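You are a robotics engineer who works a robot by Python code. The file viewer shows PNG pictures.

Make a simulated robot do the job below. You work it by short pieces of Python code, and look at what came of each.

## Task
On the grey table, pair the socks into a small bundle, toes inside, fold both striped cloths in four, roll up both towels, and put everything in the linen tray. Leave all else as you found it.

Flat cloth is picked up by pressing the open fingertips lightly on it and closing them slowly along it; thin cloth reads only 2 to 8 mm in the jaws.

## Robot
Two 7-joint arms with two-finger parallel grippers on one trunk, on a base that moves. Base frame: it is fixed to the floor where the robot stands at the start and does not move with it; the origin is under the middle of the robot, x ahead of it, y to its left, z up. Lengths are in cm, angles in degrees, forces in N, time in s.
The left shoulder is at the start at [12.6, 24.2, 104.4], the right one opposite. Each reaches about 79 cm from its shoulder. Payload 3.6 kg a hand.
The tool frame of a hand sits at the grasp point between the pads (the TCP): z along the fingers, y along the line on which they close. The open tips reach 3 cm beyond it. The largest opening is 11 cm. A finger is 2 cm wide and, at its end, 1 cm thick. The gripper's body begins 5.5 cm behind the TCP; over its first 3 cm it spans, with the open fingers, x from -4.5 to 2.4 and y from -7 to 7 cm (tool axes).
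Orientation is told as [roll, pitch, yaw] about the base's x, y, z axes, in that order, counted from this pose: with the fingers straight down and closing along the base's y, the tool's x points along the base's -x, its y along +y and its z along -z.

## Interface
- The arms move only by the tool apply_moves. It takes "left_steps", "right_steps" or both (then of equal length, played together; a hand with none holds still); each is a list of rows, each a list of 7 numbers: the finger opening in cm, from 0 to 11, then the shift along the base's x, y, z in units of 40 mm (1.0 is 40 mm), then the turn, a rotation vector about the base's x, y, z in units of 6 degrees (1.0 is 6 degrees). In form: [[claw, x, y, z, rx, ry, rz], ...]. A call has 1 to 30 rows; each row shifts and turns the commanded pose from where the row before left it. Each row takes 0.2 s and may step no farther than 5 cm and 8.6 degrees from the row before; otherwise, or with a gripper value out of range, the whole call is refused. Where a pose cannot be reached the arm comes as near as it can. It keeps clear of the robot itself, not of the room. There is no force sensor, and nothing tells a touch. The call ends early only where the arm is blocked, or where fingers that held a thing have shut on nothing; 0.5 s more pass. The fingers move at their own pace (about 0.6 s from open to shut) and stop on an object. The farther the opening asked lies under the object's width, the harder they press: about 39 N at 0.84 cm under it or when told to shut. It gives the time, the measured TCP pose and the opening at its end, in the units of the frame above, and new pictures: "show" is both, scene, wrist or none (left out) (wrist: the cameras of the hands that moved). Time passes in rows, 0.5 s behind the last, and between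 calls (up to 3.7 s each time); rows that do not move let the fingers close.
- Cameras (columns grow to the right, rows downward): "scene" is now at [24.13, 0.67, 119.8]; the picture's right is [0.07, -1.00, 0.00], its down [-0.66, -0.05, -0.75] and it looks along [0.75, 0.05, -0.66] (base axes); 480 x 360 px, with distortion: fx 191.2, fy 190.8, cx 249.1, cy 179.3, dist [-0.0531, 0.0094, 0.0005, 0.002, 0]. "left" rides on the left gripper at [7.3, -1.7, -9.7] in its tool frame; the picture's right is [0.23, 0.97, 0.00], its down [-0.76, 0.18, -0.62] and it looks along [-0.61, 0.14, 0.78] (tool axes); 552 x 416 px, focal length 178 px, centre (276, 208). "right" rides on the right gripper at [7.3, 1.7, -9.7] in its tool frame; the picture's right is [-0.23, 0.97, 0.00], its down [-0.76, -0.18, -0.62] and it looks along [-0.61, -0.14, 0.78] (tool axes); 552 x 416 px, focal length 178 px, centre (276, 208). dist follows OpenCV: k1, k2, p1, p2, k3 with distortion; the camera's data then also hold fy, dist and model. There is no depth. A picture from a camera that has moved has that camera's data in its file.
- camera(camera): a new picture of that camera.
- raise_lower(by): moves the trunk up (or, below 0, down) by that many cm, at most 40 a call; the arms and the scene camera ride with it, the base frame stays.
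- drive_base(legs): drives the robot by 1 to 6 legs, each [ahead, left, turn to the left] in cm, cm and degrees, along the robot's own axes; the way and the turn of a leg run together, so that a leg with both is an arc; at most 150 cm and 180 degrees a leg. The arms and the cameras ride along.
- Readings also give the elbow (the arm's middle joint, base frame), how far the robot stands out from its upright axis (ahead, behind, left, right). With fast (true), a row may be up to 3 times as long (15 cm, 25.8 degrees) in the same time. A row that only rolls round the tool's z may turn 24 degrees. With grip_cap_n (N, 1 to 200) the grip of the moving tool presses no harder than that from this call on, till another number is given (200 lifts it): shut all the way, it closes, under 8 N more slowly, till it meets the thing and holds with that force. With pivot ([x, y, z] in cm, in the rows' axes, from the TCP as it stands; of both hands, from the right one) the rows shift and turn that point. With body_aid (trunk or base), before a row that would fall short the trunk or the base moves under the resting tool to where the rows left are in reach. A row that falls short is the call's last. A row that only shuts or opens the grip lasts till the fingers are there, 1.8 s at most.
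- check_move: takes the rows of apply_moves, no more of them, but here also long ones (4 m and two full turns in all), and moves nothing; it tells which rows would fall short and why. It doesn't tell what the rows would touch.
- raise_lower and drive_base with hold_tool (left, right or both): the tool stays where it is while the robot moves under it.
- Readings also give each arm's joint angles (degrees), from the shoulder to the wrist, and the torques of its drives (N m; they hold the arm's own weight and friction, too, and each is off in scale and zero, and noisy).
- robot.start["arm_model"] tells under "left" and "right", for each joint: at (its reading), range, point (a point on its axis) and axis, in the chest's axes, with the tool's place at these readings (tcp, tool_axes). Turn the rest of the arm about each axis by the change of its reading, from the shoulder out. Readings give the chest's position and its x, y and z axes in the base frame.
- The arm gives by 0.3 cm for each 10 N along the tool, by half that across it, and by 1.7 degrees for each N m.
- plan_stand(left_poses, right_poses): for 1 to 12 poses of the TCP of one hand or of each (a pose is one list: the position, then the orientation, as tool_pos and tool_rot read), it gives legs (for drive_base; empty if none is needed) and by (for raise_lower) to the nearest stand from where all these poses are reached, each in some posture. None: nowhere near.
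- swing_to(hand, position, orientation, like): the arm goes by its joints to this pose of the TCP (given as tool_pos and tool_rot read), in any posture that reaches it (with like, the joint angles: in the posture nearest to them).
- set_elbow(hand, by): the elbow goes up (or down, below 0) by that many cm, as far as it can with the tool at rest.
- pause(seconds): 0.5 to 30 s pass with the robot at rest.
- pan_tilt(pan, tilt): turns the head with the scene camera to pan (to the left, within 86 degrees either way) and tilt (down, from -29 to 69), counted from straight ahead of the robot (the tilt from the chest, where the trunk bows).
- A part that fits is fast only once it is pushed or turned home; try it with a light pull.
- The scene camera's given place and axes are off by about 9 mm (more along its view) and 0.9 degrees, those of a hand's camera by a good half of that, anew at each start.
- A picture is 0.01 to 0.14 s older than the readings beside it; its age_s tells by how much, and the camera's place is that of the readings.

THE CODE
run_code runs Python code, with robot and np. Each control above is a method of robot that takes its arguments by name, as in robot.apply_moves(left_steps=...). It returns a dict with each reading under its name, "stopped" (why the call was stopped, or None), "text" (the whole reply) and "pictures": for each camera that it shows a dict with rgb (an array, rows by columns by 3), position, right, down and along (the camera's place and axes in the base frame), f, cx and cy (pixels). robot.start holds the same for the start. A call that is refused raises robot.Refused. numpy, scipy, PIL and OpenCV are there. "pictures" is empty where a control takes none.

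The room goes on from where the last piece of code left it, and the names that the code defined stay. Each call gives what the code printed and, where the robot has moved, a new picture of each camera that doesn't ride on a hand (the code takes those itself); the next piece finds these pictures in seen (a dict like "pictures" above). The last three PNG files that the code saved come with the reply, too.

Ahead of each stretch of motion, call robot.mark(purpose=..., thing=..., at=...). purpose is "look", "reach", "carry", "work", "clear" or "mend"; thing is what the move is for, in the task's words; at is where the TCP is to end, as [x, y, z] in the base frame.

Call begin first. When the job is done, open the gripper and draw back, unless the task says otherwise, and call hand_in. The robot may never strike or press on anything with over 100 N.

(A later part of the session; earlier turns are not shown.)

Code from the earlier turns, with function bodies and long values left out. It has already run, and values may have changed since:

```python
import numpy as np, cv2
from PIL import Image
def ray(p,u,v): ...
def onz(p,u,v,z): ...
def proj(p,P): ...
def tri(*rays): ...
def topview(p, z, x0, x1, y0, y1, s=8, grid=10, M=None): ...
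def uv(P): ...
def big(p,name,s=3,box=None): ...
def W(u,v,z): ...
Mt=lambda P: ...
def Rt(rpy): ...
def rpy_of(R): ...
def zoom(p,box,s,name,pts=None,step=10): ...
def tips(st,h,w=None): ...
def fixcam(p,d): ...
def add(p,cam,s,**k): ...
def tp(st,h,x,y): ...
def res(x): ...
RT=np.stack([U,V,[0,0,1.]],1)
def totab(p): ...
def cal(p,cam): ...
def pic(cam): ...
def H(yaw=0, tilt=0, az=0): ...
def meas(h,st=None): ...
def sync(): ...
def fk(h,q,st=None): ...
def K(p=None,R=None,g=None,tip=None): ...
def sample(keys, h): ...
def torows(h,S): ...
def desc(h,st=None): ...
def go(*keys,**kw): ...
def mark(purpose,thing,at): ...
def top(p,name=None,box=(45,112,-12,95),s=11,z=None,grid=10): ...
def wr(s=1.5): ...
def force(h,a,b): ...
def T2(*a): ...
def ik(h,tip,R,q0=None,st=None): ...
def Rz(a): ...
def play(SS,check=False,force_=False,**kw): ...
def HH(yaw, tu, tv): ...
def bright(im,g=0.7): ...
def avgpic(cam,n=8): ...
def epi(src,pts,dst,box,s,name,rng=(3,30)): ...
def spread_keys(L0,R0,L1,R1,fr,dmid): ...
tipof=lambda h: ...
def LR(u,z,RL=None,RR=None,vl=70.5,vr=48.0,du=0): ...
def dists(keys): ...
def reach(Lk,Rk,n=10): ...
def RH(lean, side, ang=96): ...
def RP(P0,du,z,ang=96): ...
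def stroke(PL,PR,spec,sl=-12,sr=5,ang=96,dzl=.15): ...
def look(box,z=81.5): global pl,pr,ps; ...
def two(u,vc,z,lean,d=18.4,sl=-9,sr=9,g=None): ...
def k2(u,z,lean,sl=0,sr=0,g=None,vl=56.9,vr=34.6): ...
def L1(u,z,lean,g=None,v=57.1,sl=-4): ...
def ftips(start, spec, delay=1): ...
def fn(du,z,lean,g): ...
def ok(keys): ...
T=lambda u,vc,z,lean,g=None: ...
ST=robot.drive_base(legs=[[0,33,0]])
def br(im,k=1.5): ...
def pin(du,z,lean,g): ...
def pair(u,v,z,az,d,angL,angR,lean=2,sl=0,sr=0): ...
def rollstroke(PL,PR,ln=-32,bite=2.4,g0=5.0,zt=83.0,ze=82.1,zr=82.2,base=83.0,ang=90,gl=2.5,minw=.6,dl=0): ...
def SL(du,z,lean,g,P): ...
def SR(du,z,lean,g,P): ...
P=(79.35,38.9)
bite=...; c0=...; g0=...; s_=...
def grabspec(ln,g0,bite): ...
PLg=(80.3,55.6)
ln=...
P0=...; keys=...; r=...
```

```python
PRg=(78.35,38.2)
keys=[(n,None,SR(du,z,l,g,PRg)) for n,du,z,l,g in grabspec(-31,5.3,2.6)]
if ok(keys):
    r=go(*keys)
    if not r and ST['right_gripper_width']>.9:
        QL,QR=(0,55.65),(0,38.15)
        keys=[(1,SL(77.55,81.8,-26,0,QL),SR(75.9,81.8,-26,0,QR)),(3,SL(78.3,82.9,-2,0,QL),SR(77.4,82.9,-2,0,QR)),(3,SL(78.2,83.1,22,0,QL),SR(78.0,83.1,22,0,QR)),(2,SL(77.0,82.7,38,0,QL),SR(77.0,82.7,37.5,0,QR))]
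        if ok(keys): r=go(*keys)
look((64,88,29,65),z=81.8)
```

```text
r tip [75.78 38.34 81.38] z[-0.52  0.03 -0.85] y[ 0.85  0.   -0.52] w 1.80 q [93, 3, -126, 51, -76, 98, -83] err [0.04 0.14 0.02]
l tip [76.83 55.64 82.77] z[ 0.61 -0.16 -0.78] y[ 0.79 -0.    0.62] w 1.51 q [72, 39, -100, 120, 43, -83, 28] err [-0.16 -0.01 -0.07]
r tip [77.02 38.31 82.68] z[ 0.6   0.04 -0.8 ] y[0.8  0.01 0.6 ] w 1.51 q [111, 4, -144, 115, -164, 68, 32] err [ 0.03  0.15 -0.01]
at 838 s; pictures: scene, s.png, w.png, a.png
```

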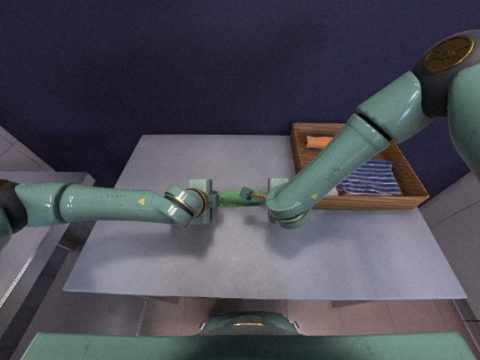

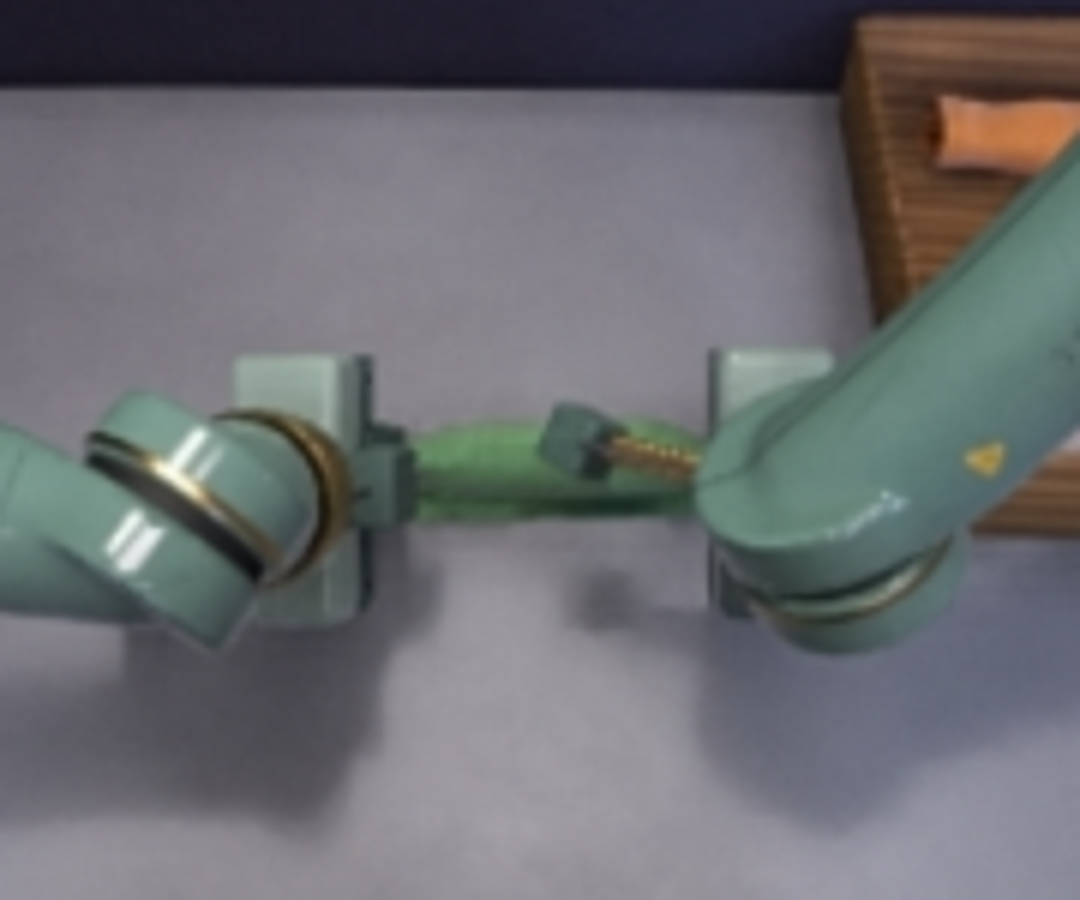

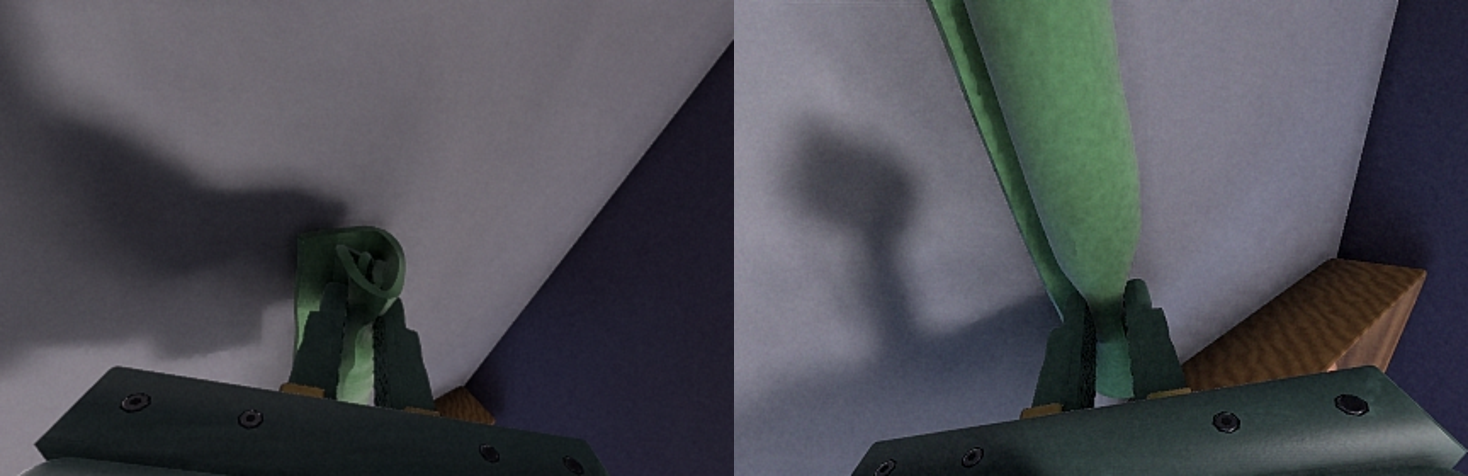

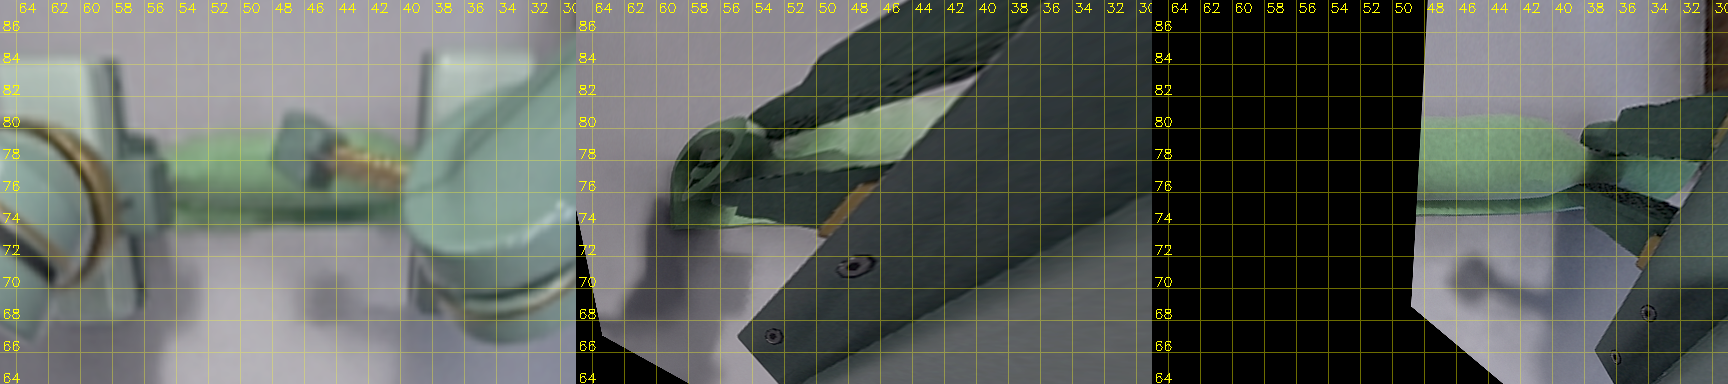

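```python
mark('reach','green towel',(78.5,55.6,84.2))
P0=(0,55.6)
keys=[(2,SL(76.4,82.6,34,3.2,P0),None),(2,SL(76.3,85.2,18,4.3,P0),None),(5,SL(79.0,85.5,-23,5.4,P0),None)]
if ok(keys):
    r=go(*keys);look((64,88,29,65),z=81.8)
```

```text
l tip [78.83 55.58 85.63] z[-0.39 -0.16 -0.91] y[ 0.92 -0.   -0.39] w 5.45 q [86, 19, -95, 64, 140, -106, -12] err [-0.16 -0.01 -0.02]
at 841 s; pictures: scene, s.png, w.png, a.png
```

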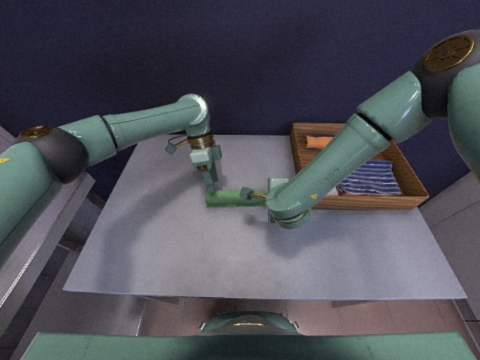

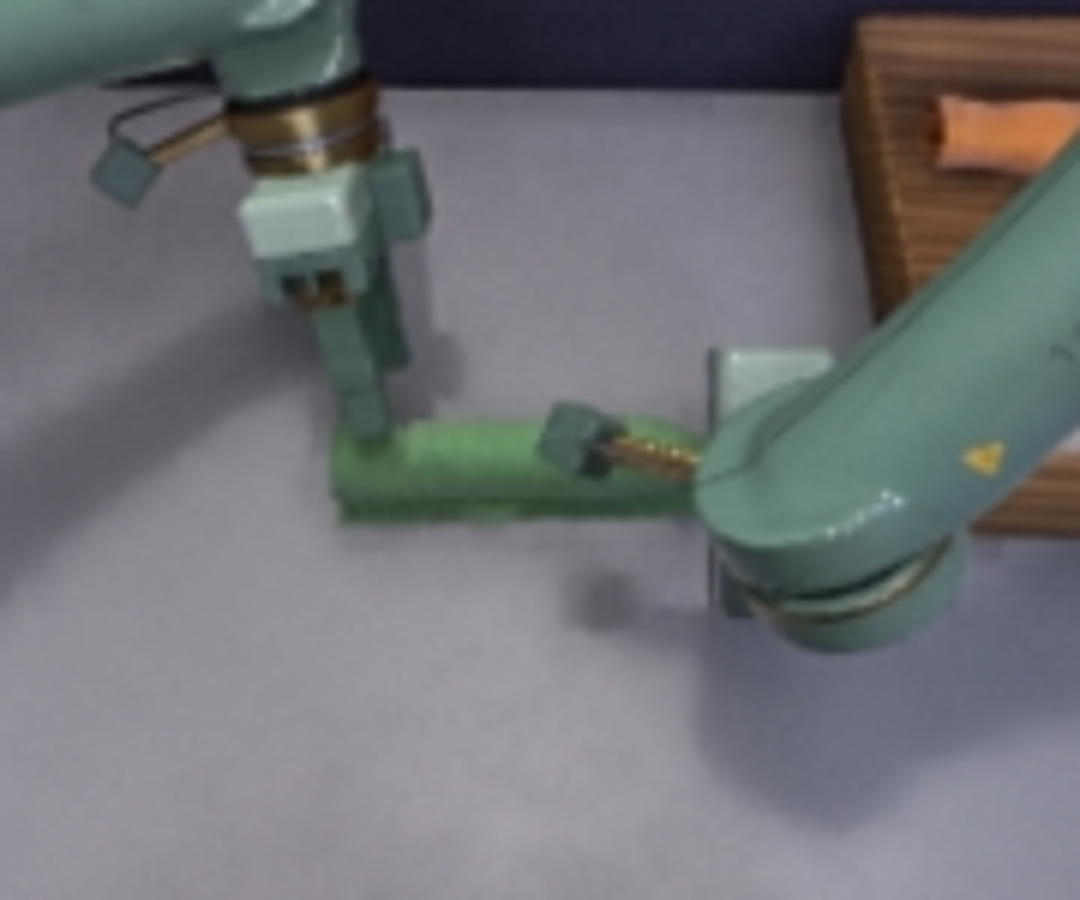

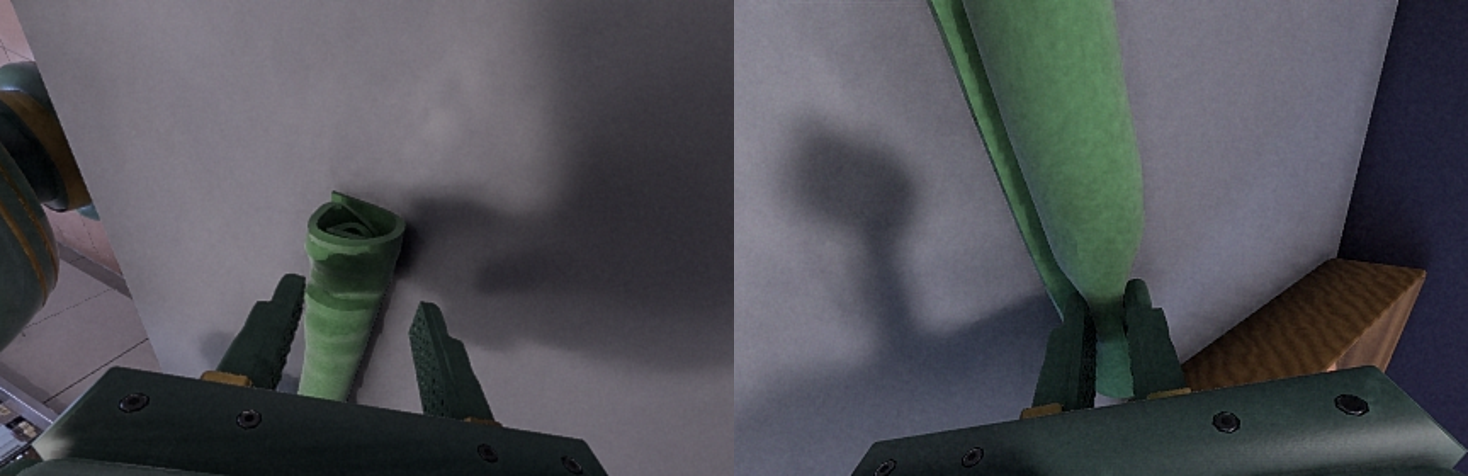

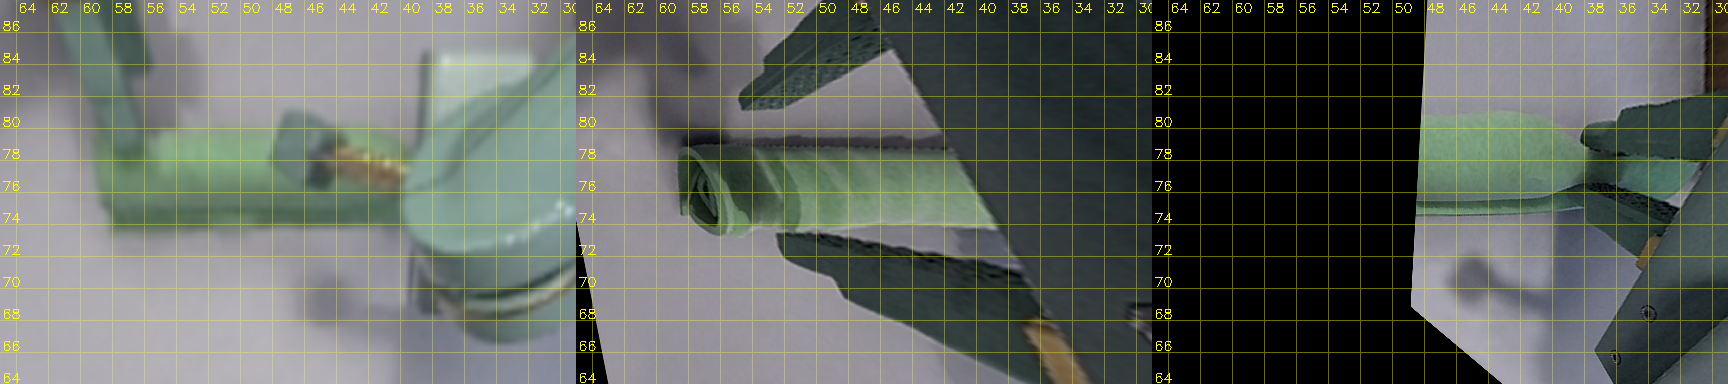

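```python
PLg=(79.2,55.2)
keys=[(n,SL(du,z,l,g,PLg),None) for n,du,z,l,g in grabspec(-31,5.7,2.75)]
if ok(keys):
    r=go(*keys)
    if not r and ST['left_gripper_width']>1.0:
        mark('reach','green towel',(78.5,37.6,84))
        P0=(0,38.15)
        keys=[(2,None,SR(76.6,82.6,34,3.2,P0)),(2,None,SR(76.4,85.3,18,4.3,P0)),(5,None,SR(78.8,85.6,-23,5.5,(0,37.6)))]
        if ok(keys): r=go(*keys)
look((64,88,29,65),z=82.2)
```

```text
l tip [76.35 55.06 81.62] z[-0.51 -0.16 -0.85] y[ 0.86 -0.   -0.52] w 2.09 q [81, 15, -95, 55, 144, -110, -14] err [-0.1  -0.12  0.12]
r tip [78.84 37.73 85.49] z[-0.4   0.04 -0.92] y[ 0.92  0.   -0.4 ] w 5.45 q [100, 7, -124, 58, -78, 93, -78] err [ 0.05  0.11 -0.12]
at 847 s; pictures: scene, s.png, w.png, a.png
```

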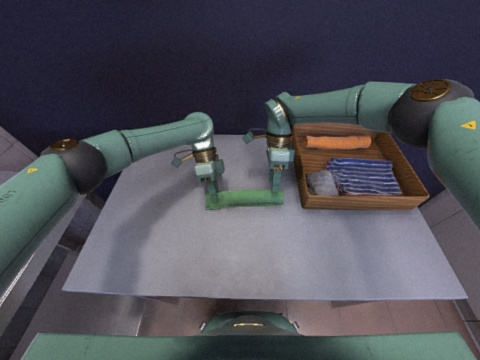

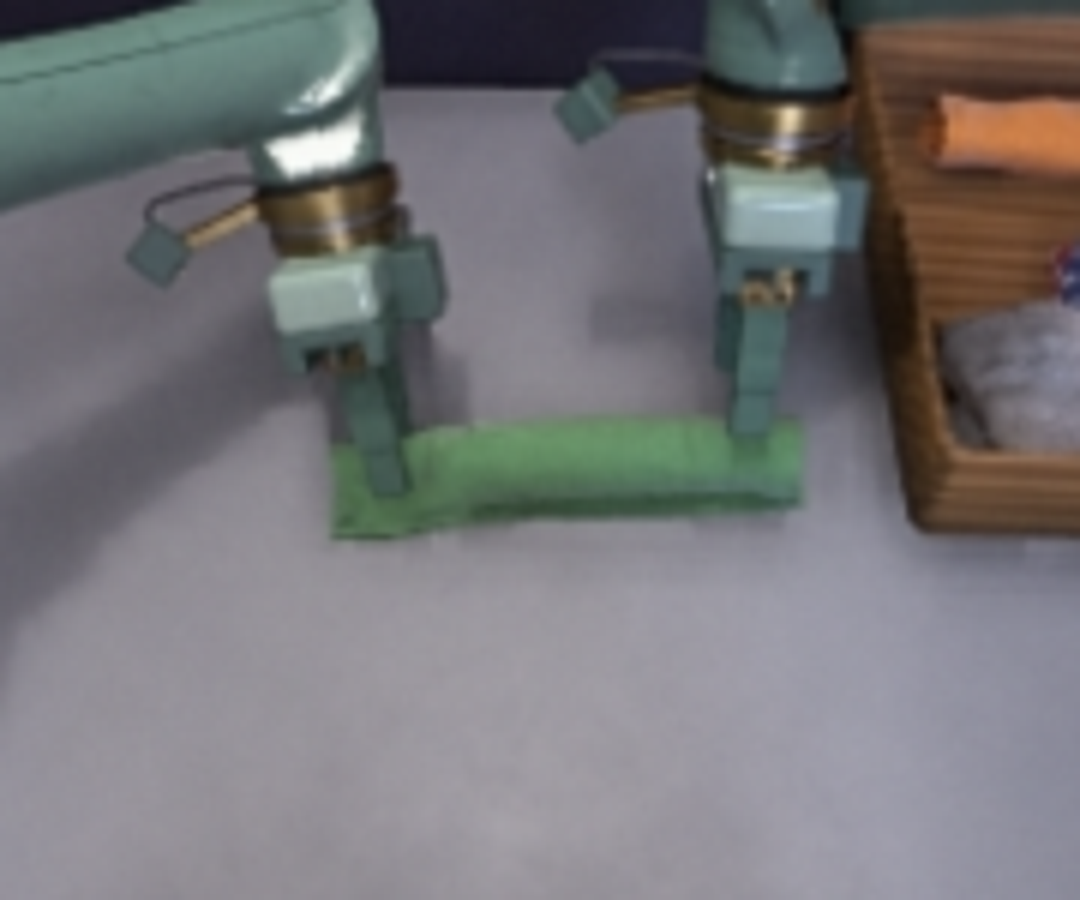

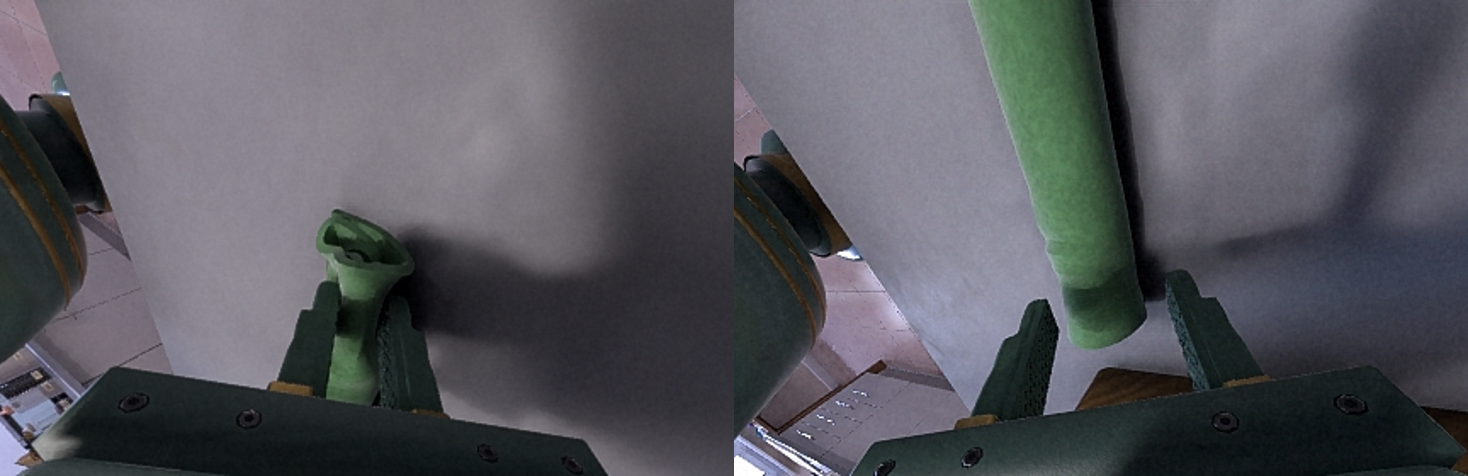

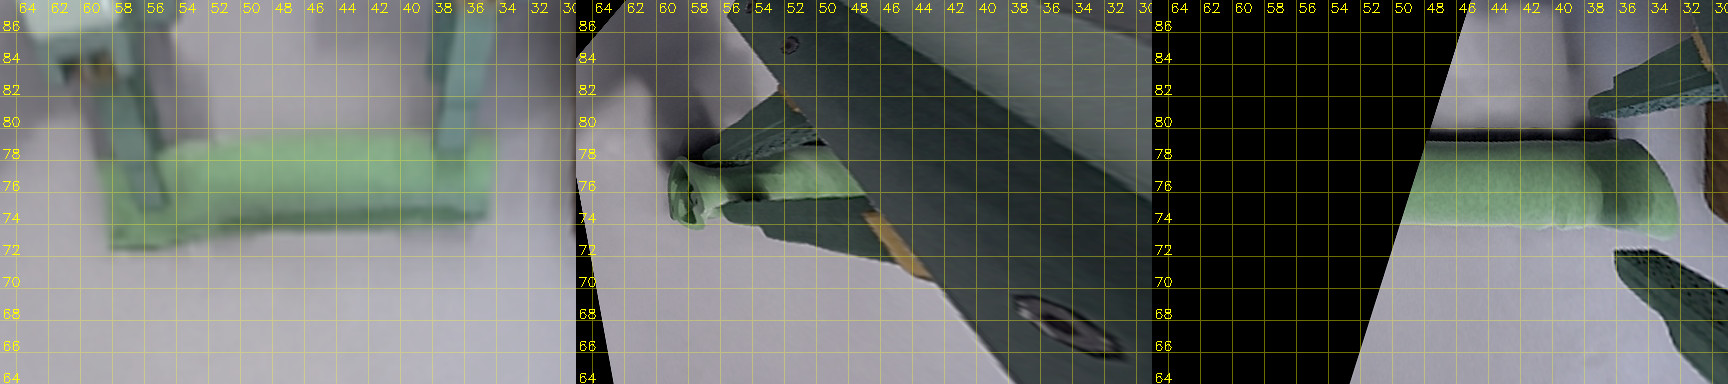

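```python
PRg=(79.4,37.6)
keys=[(n,None,SR(du,z,l,g,PRg)) for n,du,z,l,g in grabspec(-31,5.7,2.75)]
T=lambda u,vc,z,lean,g=None:two(u,vc,z,lean,d=17.6,sl=-9,sr=2,g=g)
if ok(keys):
    r=go(*keys)
    if not r and ST['right_gripper_width']>1.0:
        mark('carry','green towel',(95,10.5,85.9))
        keys=[(1,*T(76.6,46.4,81.9,-27)),(2,*T(77.8,46.4,84.5,-14)),(3,*T(81,45.8,92,4)),(3,*T(87,43.5,98.5,17))]
        if ok(keys):
            r=go(*keys)
            if not r and min(ST['left_gripper_width'],ST['right_gripper_width'])>1.0:
                ST=robot.drive_base(legs=[[0,-33,0]]);sync()
                print(ST['stopped'],desc('left'),desc('right'),sep='\n')
look((74,110,-9,29),z=83)
```

```text
r tip [76.73 37.73 81.43] z[-0.52  0.03 -0.85] y[ 0.86  0.   -0.52] w 2.26 q [92, 2, -126, 47, -77, 100, -86] err [0.09 0.13 0.07]
l tip [86.93 52.21 98.57] z[ 0.29 -0.16 -0.94] y[0.96 0.   0.29] w 1.65 q [100, 26, -91, 90, 106, -88, 0] err [-0.08 -0.08 -0.03]
r tip [87.14 34.74 98.45] z[ 0.29  0.04 -0.96] y[0.96 0.   0.29] w 1.83 q [122, 21, -124, 91, -100, 67, -42] err [ 0.14  0.03 -0.05]
None
l tip [87.12 19.03 98.57] z[ 0.29 -0.16 -0.94] y[0.96 0.   0.29] w 1.65 q [100, 26, -91, 90, 106, -88, 0]
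r tip [87.3   1.59 98.4 ] z[ 0.29  0.04 -0.96] y[ 0.96 -0.    0.29] w 1.83 q [122, 21, -124, 91, -100, 67, -42]
at 856 s; pictures: scene, s.png, w.png, a.png
```

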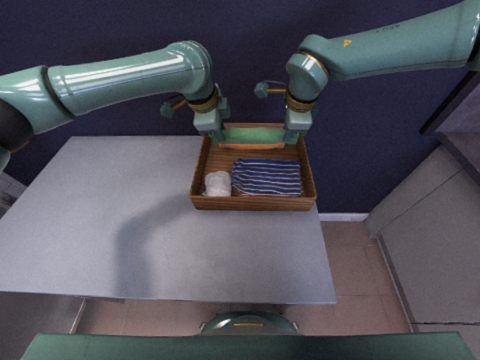

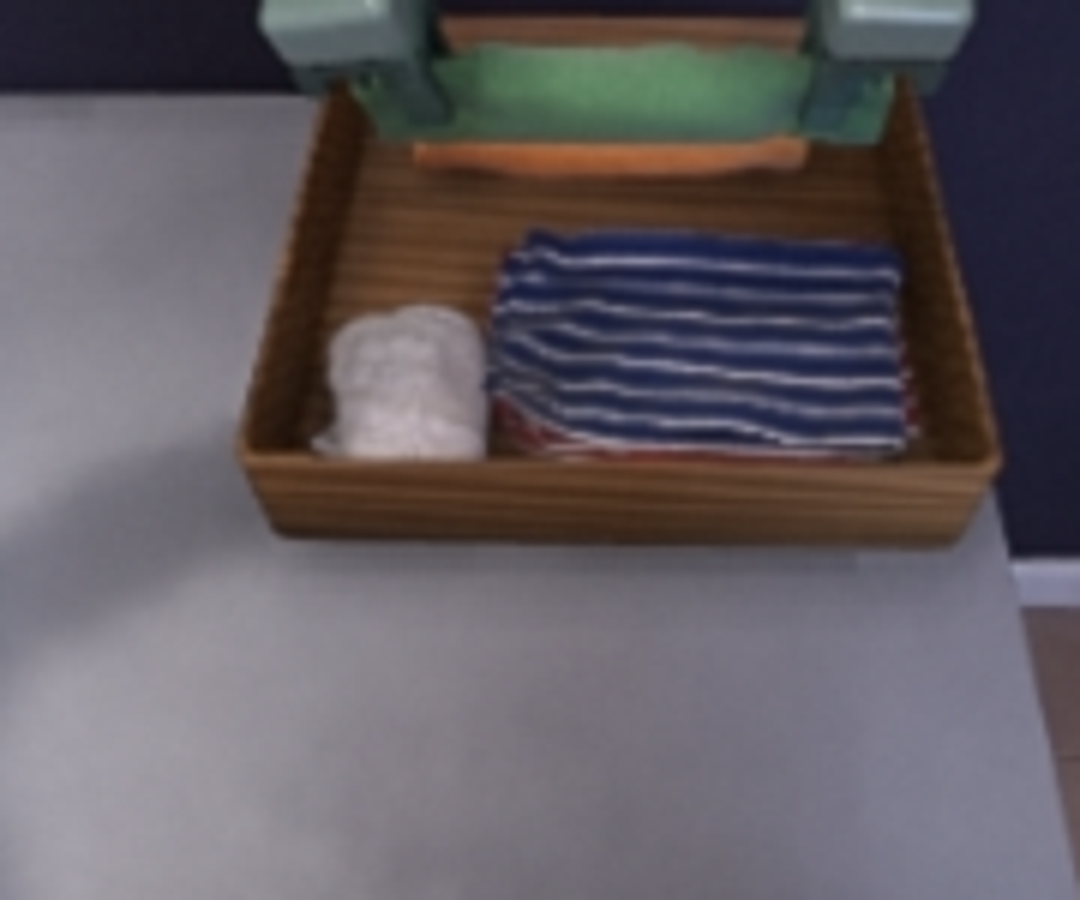

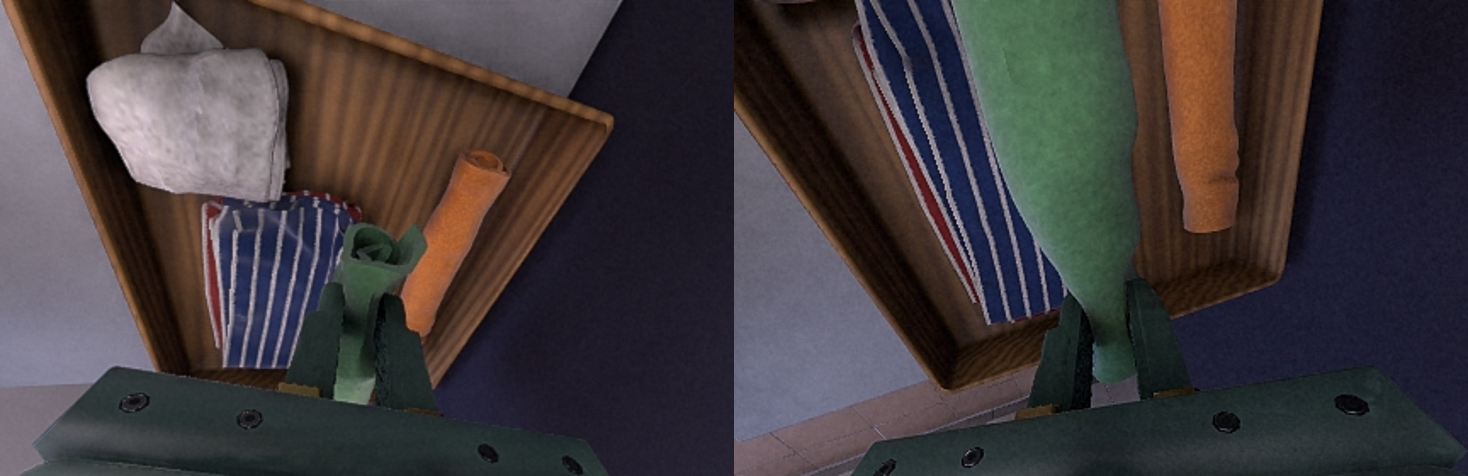

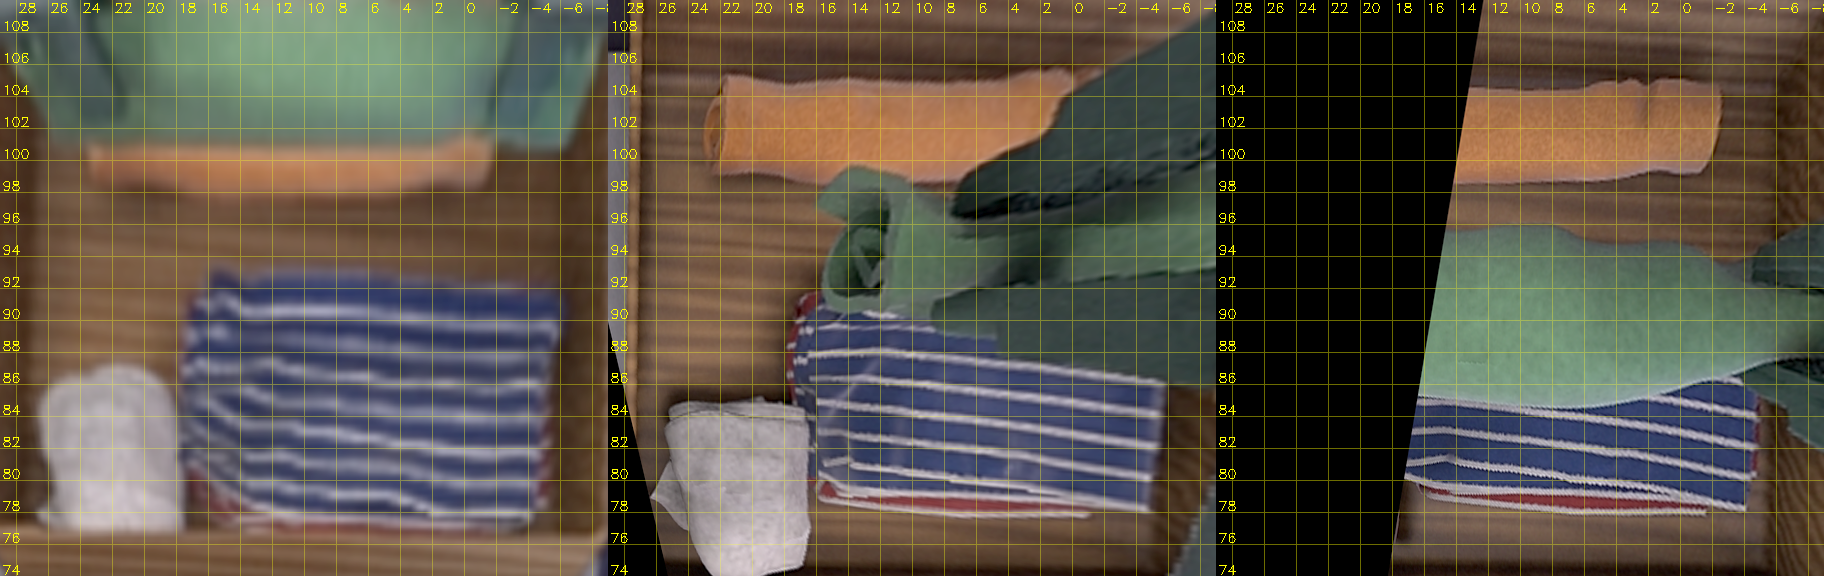

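```python
for l0 in (2,5,8,11):
    keys=[(3,*T(92.3,10.6,90.5,l0+3)),(2,*T(93.6,10.6,86.3,l0)),(2,*T(94.4,10.6,84.7,l0+3)),(3,*T(96.0,10.6,83.7,19)),(2,*T(96.7,10.6,83.2,27))]
    if ok(keys): break
print(l0)
r=go(*keys);look((84,110,-9,29),z=83)
```

```text
2
l tip [96.68 19.49 83.31] z[ 0.45 -0.16 -0.88] y[ 0.89 -0.    0.46] w 1.62 q [84, 15, -97, 61, 81, -58, -20] err [-0.03  0.1  -0.  ]
r tip [96.72  1.91 83.17] z[ 0.45  0.03 -0.89] y[ 0.89 -0.    0.45] w 1.68 q [98, 10, -126, 62, -111, 48, -38] err [ 0.03  0.11 -0.02]
at 859 s; pictures: scene, s.png, w.png, a.png
```

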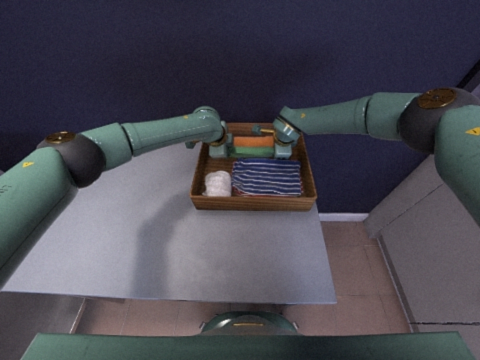

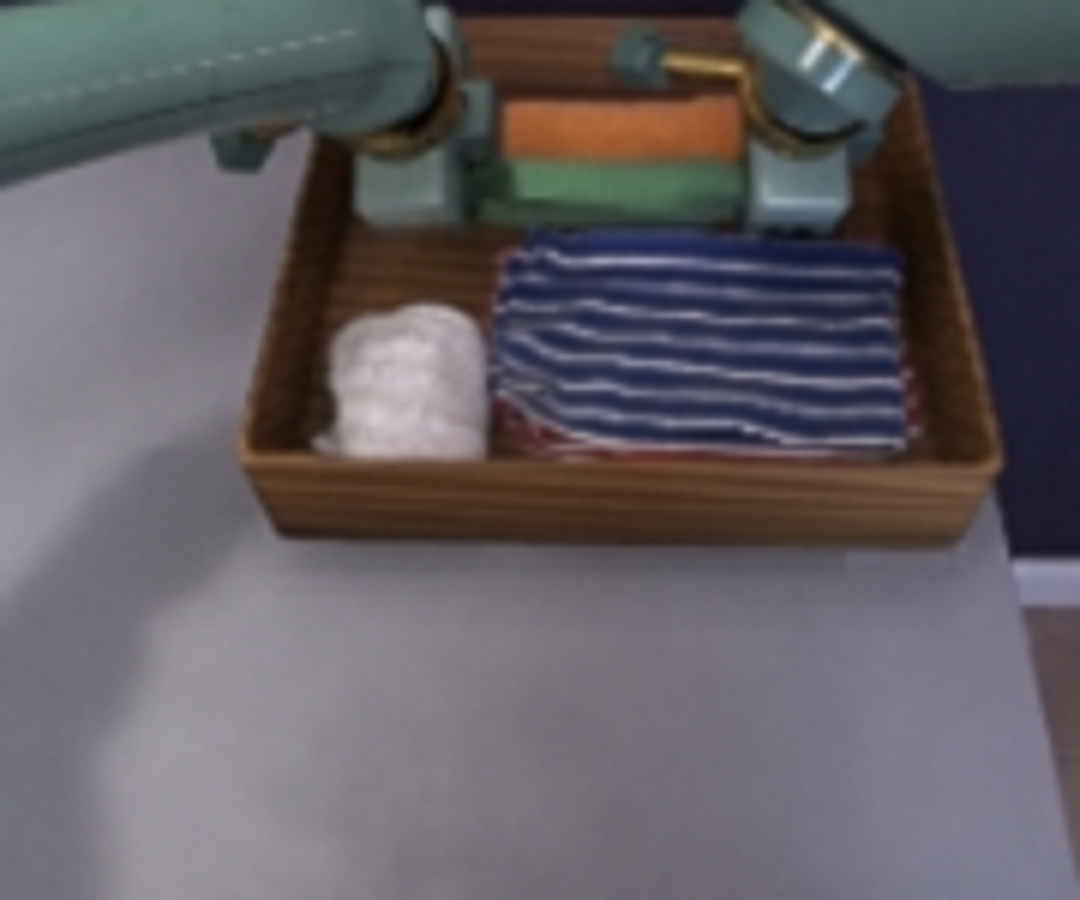

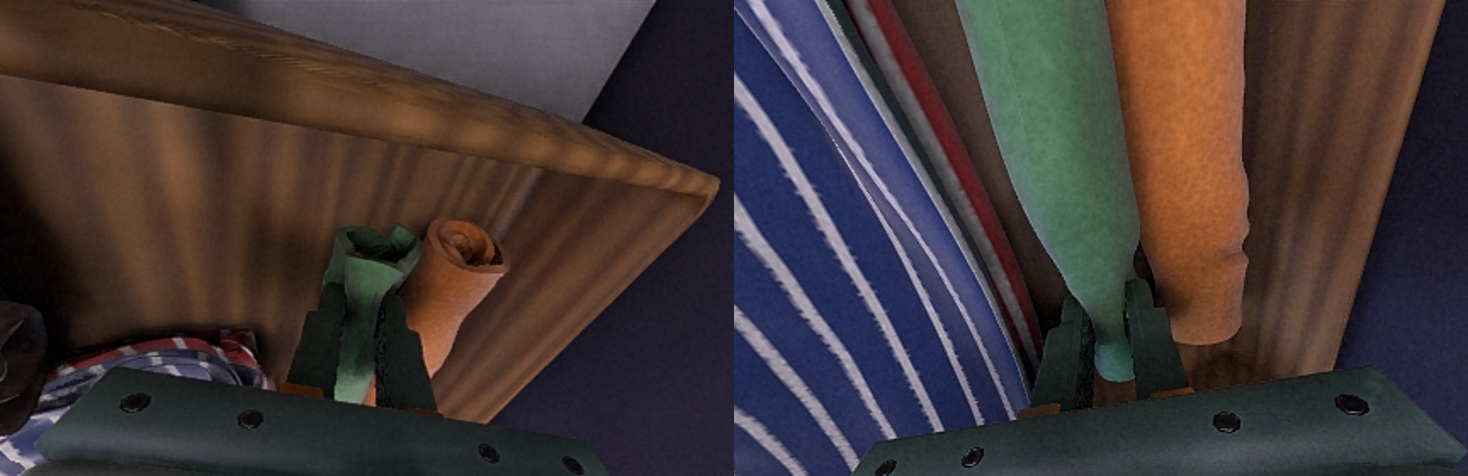

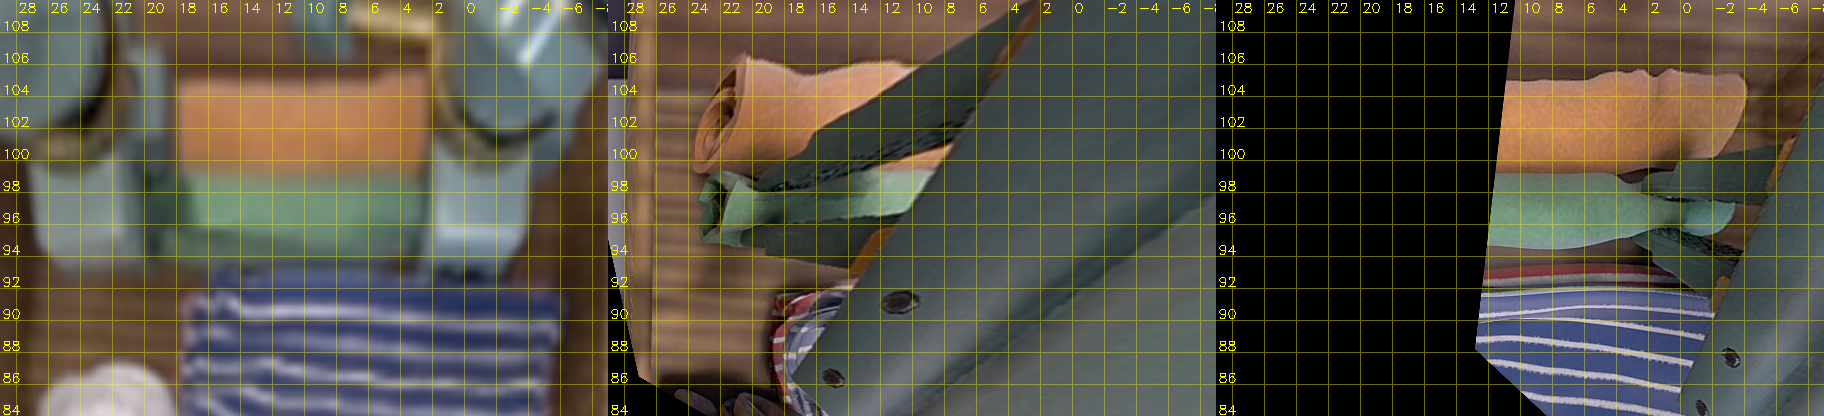

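```python
look((74,110,-9,29),z=83)
```

```text
at 859 s; pictures: s.png, w.png, a.png
```

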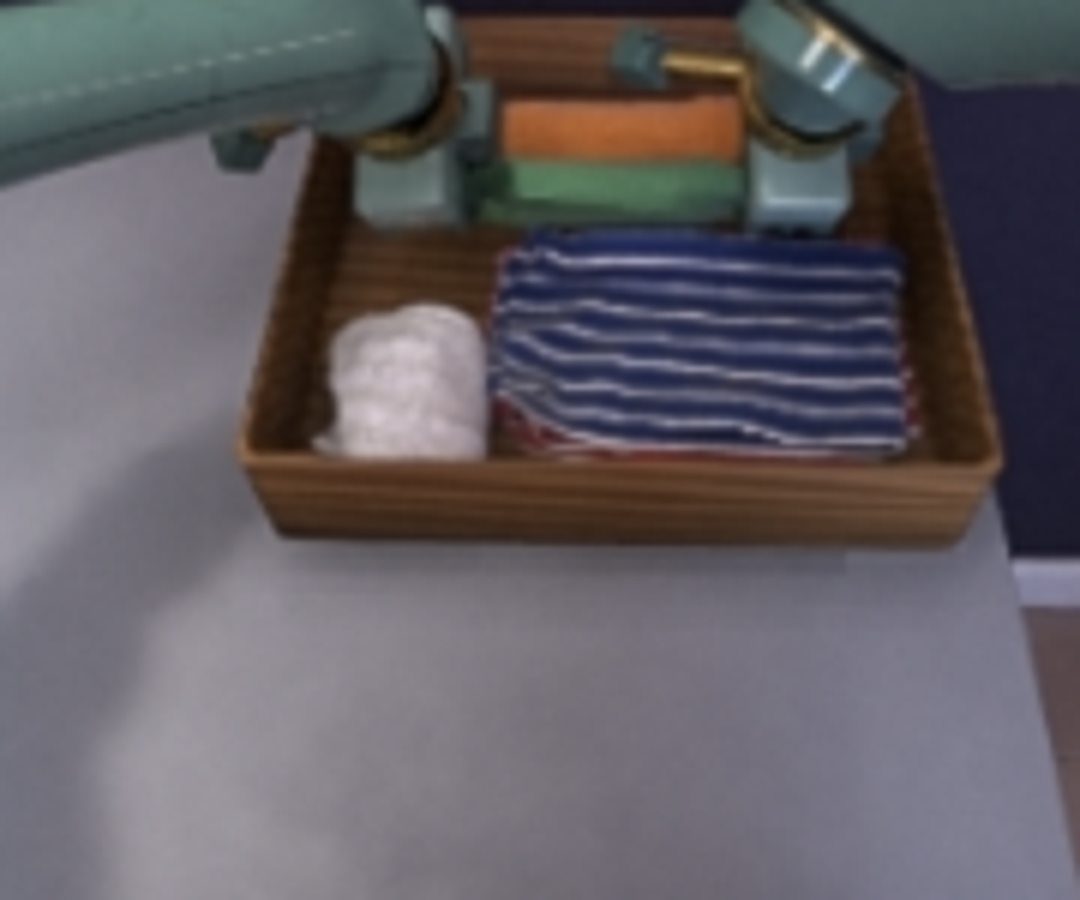

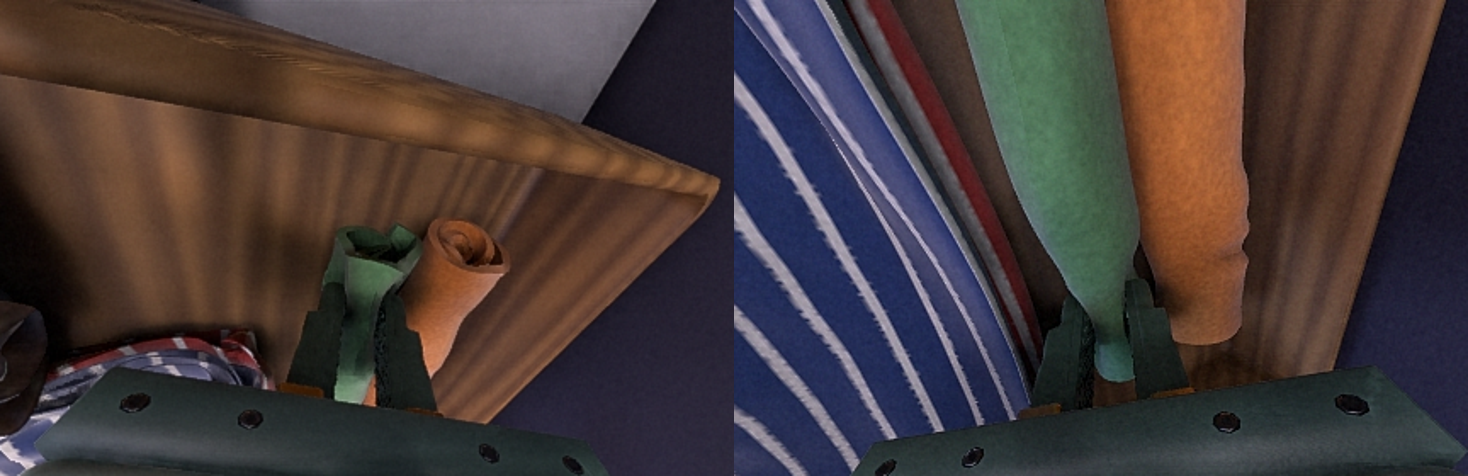

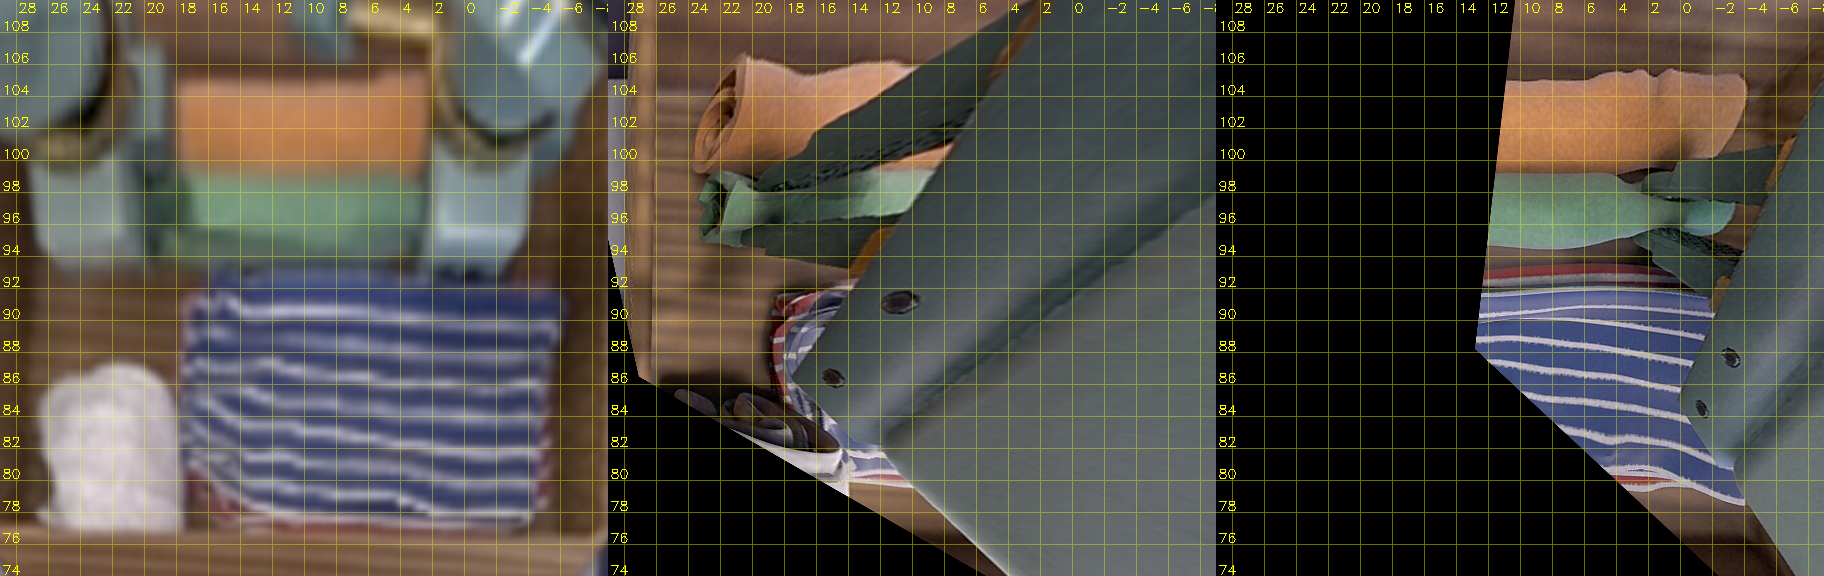

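```python
pl=avgpic('left',10)
im=Image.fromarray(br(pl['rgb'],2.0)).crop((230,150,400,290)).resize((170*7,140*7),Image.BICUBIC); im.save('z.png')
```

```text
at 859 s; pictures: z.png
```

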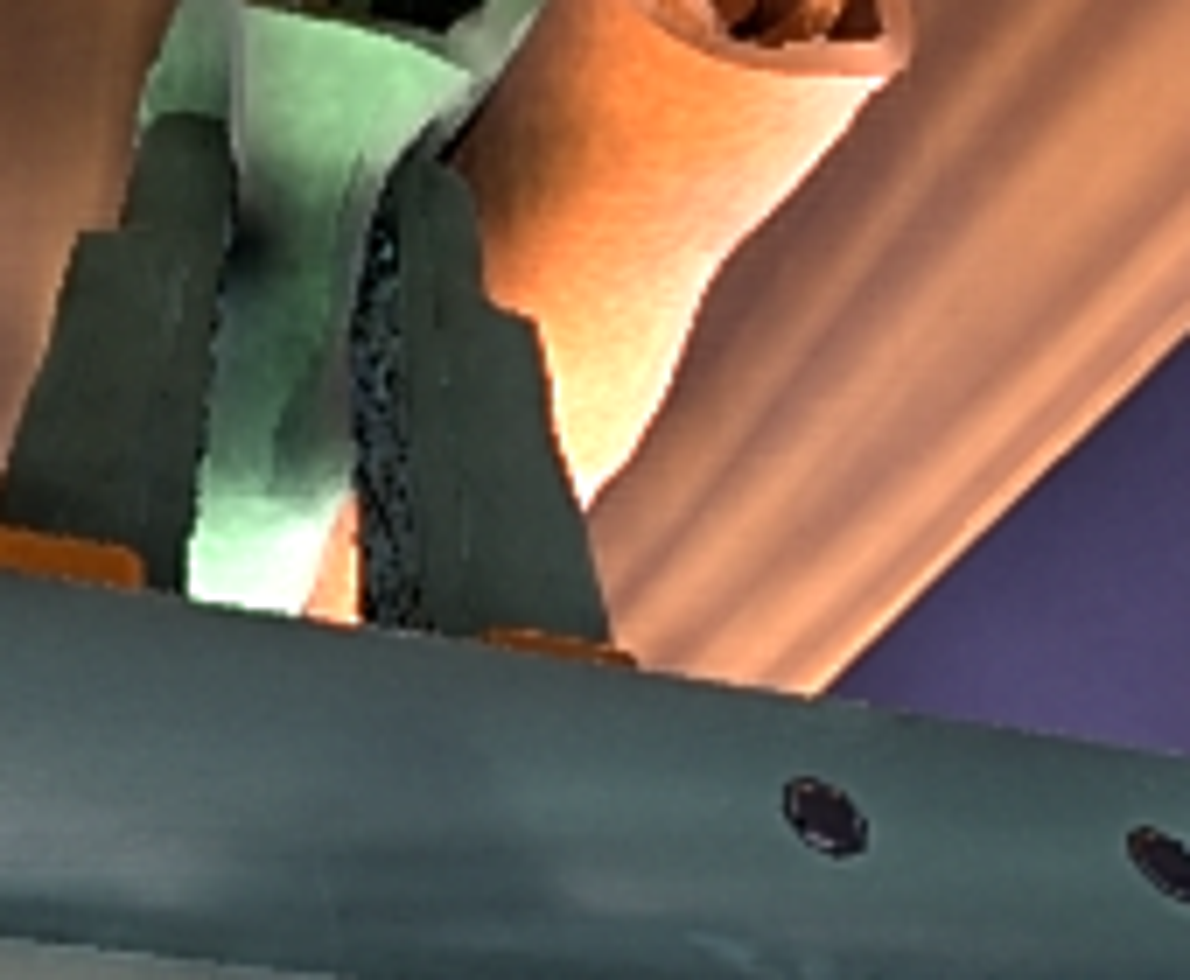

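```python
im=Image.fromarray(br(pl['rgb'],2.2)).crop((235,105,385,200)).resize((150*9,95*9),Image.BICUBIC); im.save('z.png')
```

```text
at 859 s; pictures: z.png
```

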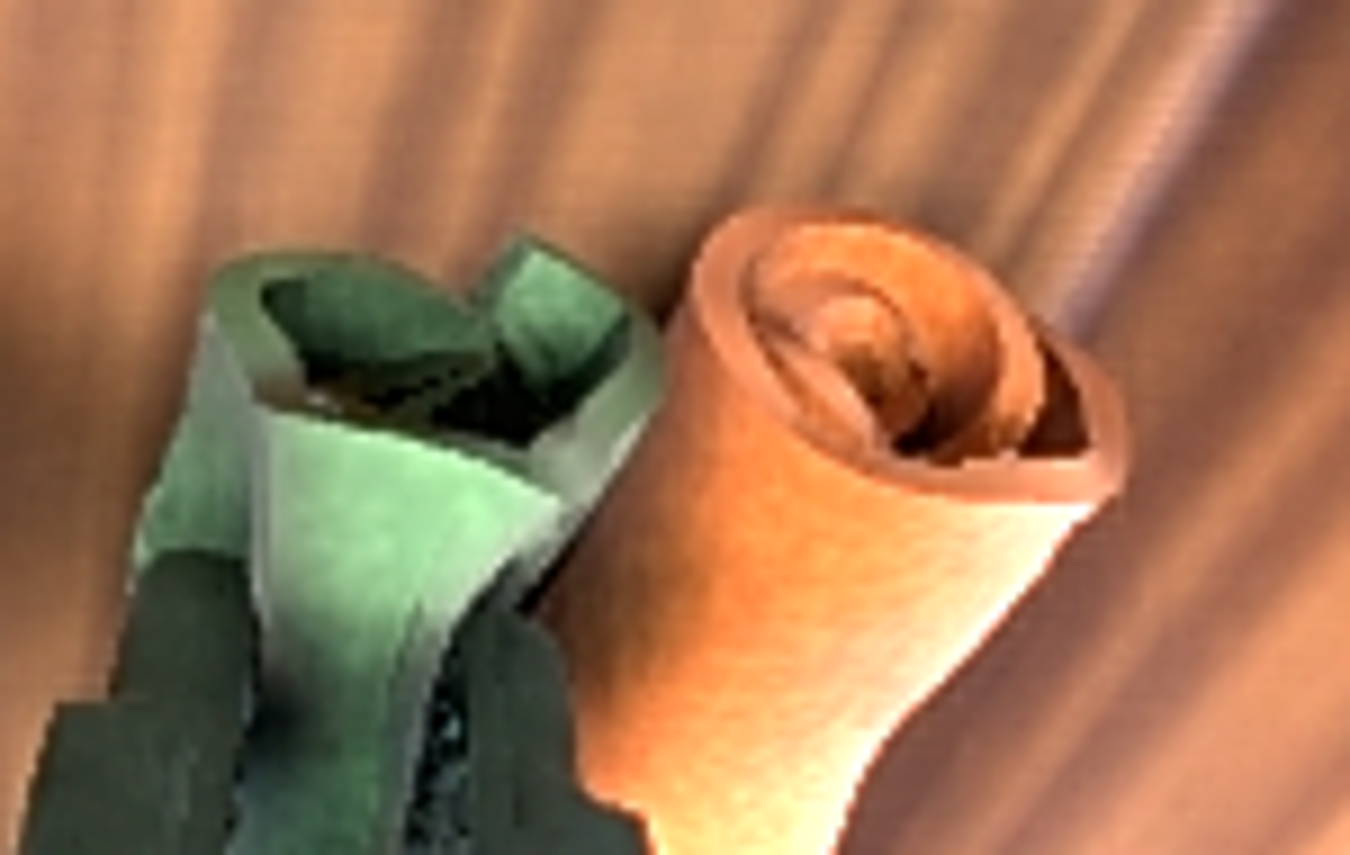

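```python
print({k:(v if k!='rgb' else None) for k,v in pl.items()})
print(RT)
keys=((3,*T(97.1,10.6,83.1,12)),)
print(ok(keys))
keys=((3,*T(97.1,10.6,83.1,18)),)
print(ok(keys))
```

```text
{'position': array([90.00422214, 28.63707461, 93.03508524]), 'right': array([0.87941121, 0.22730024, 0.41829479]), 'down': array([-0.18168581, -0.6519042 ,  0.73621408]), 'along': array([ 0.44002977, -0.72343314, -0.53199463]), 'f': 177.8, 'cx': 276.0, 'cy': 208.0, 'age_s': 0.031, 'rgb': None}
[[ 0.95266148  0.30403306  0.        ]
 [-0.30403306  0.95266148  0.        ]
 [ 0.          0.          1.        ]]
True
True
at 859 s; pictures: scene
```

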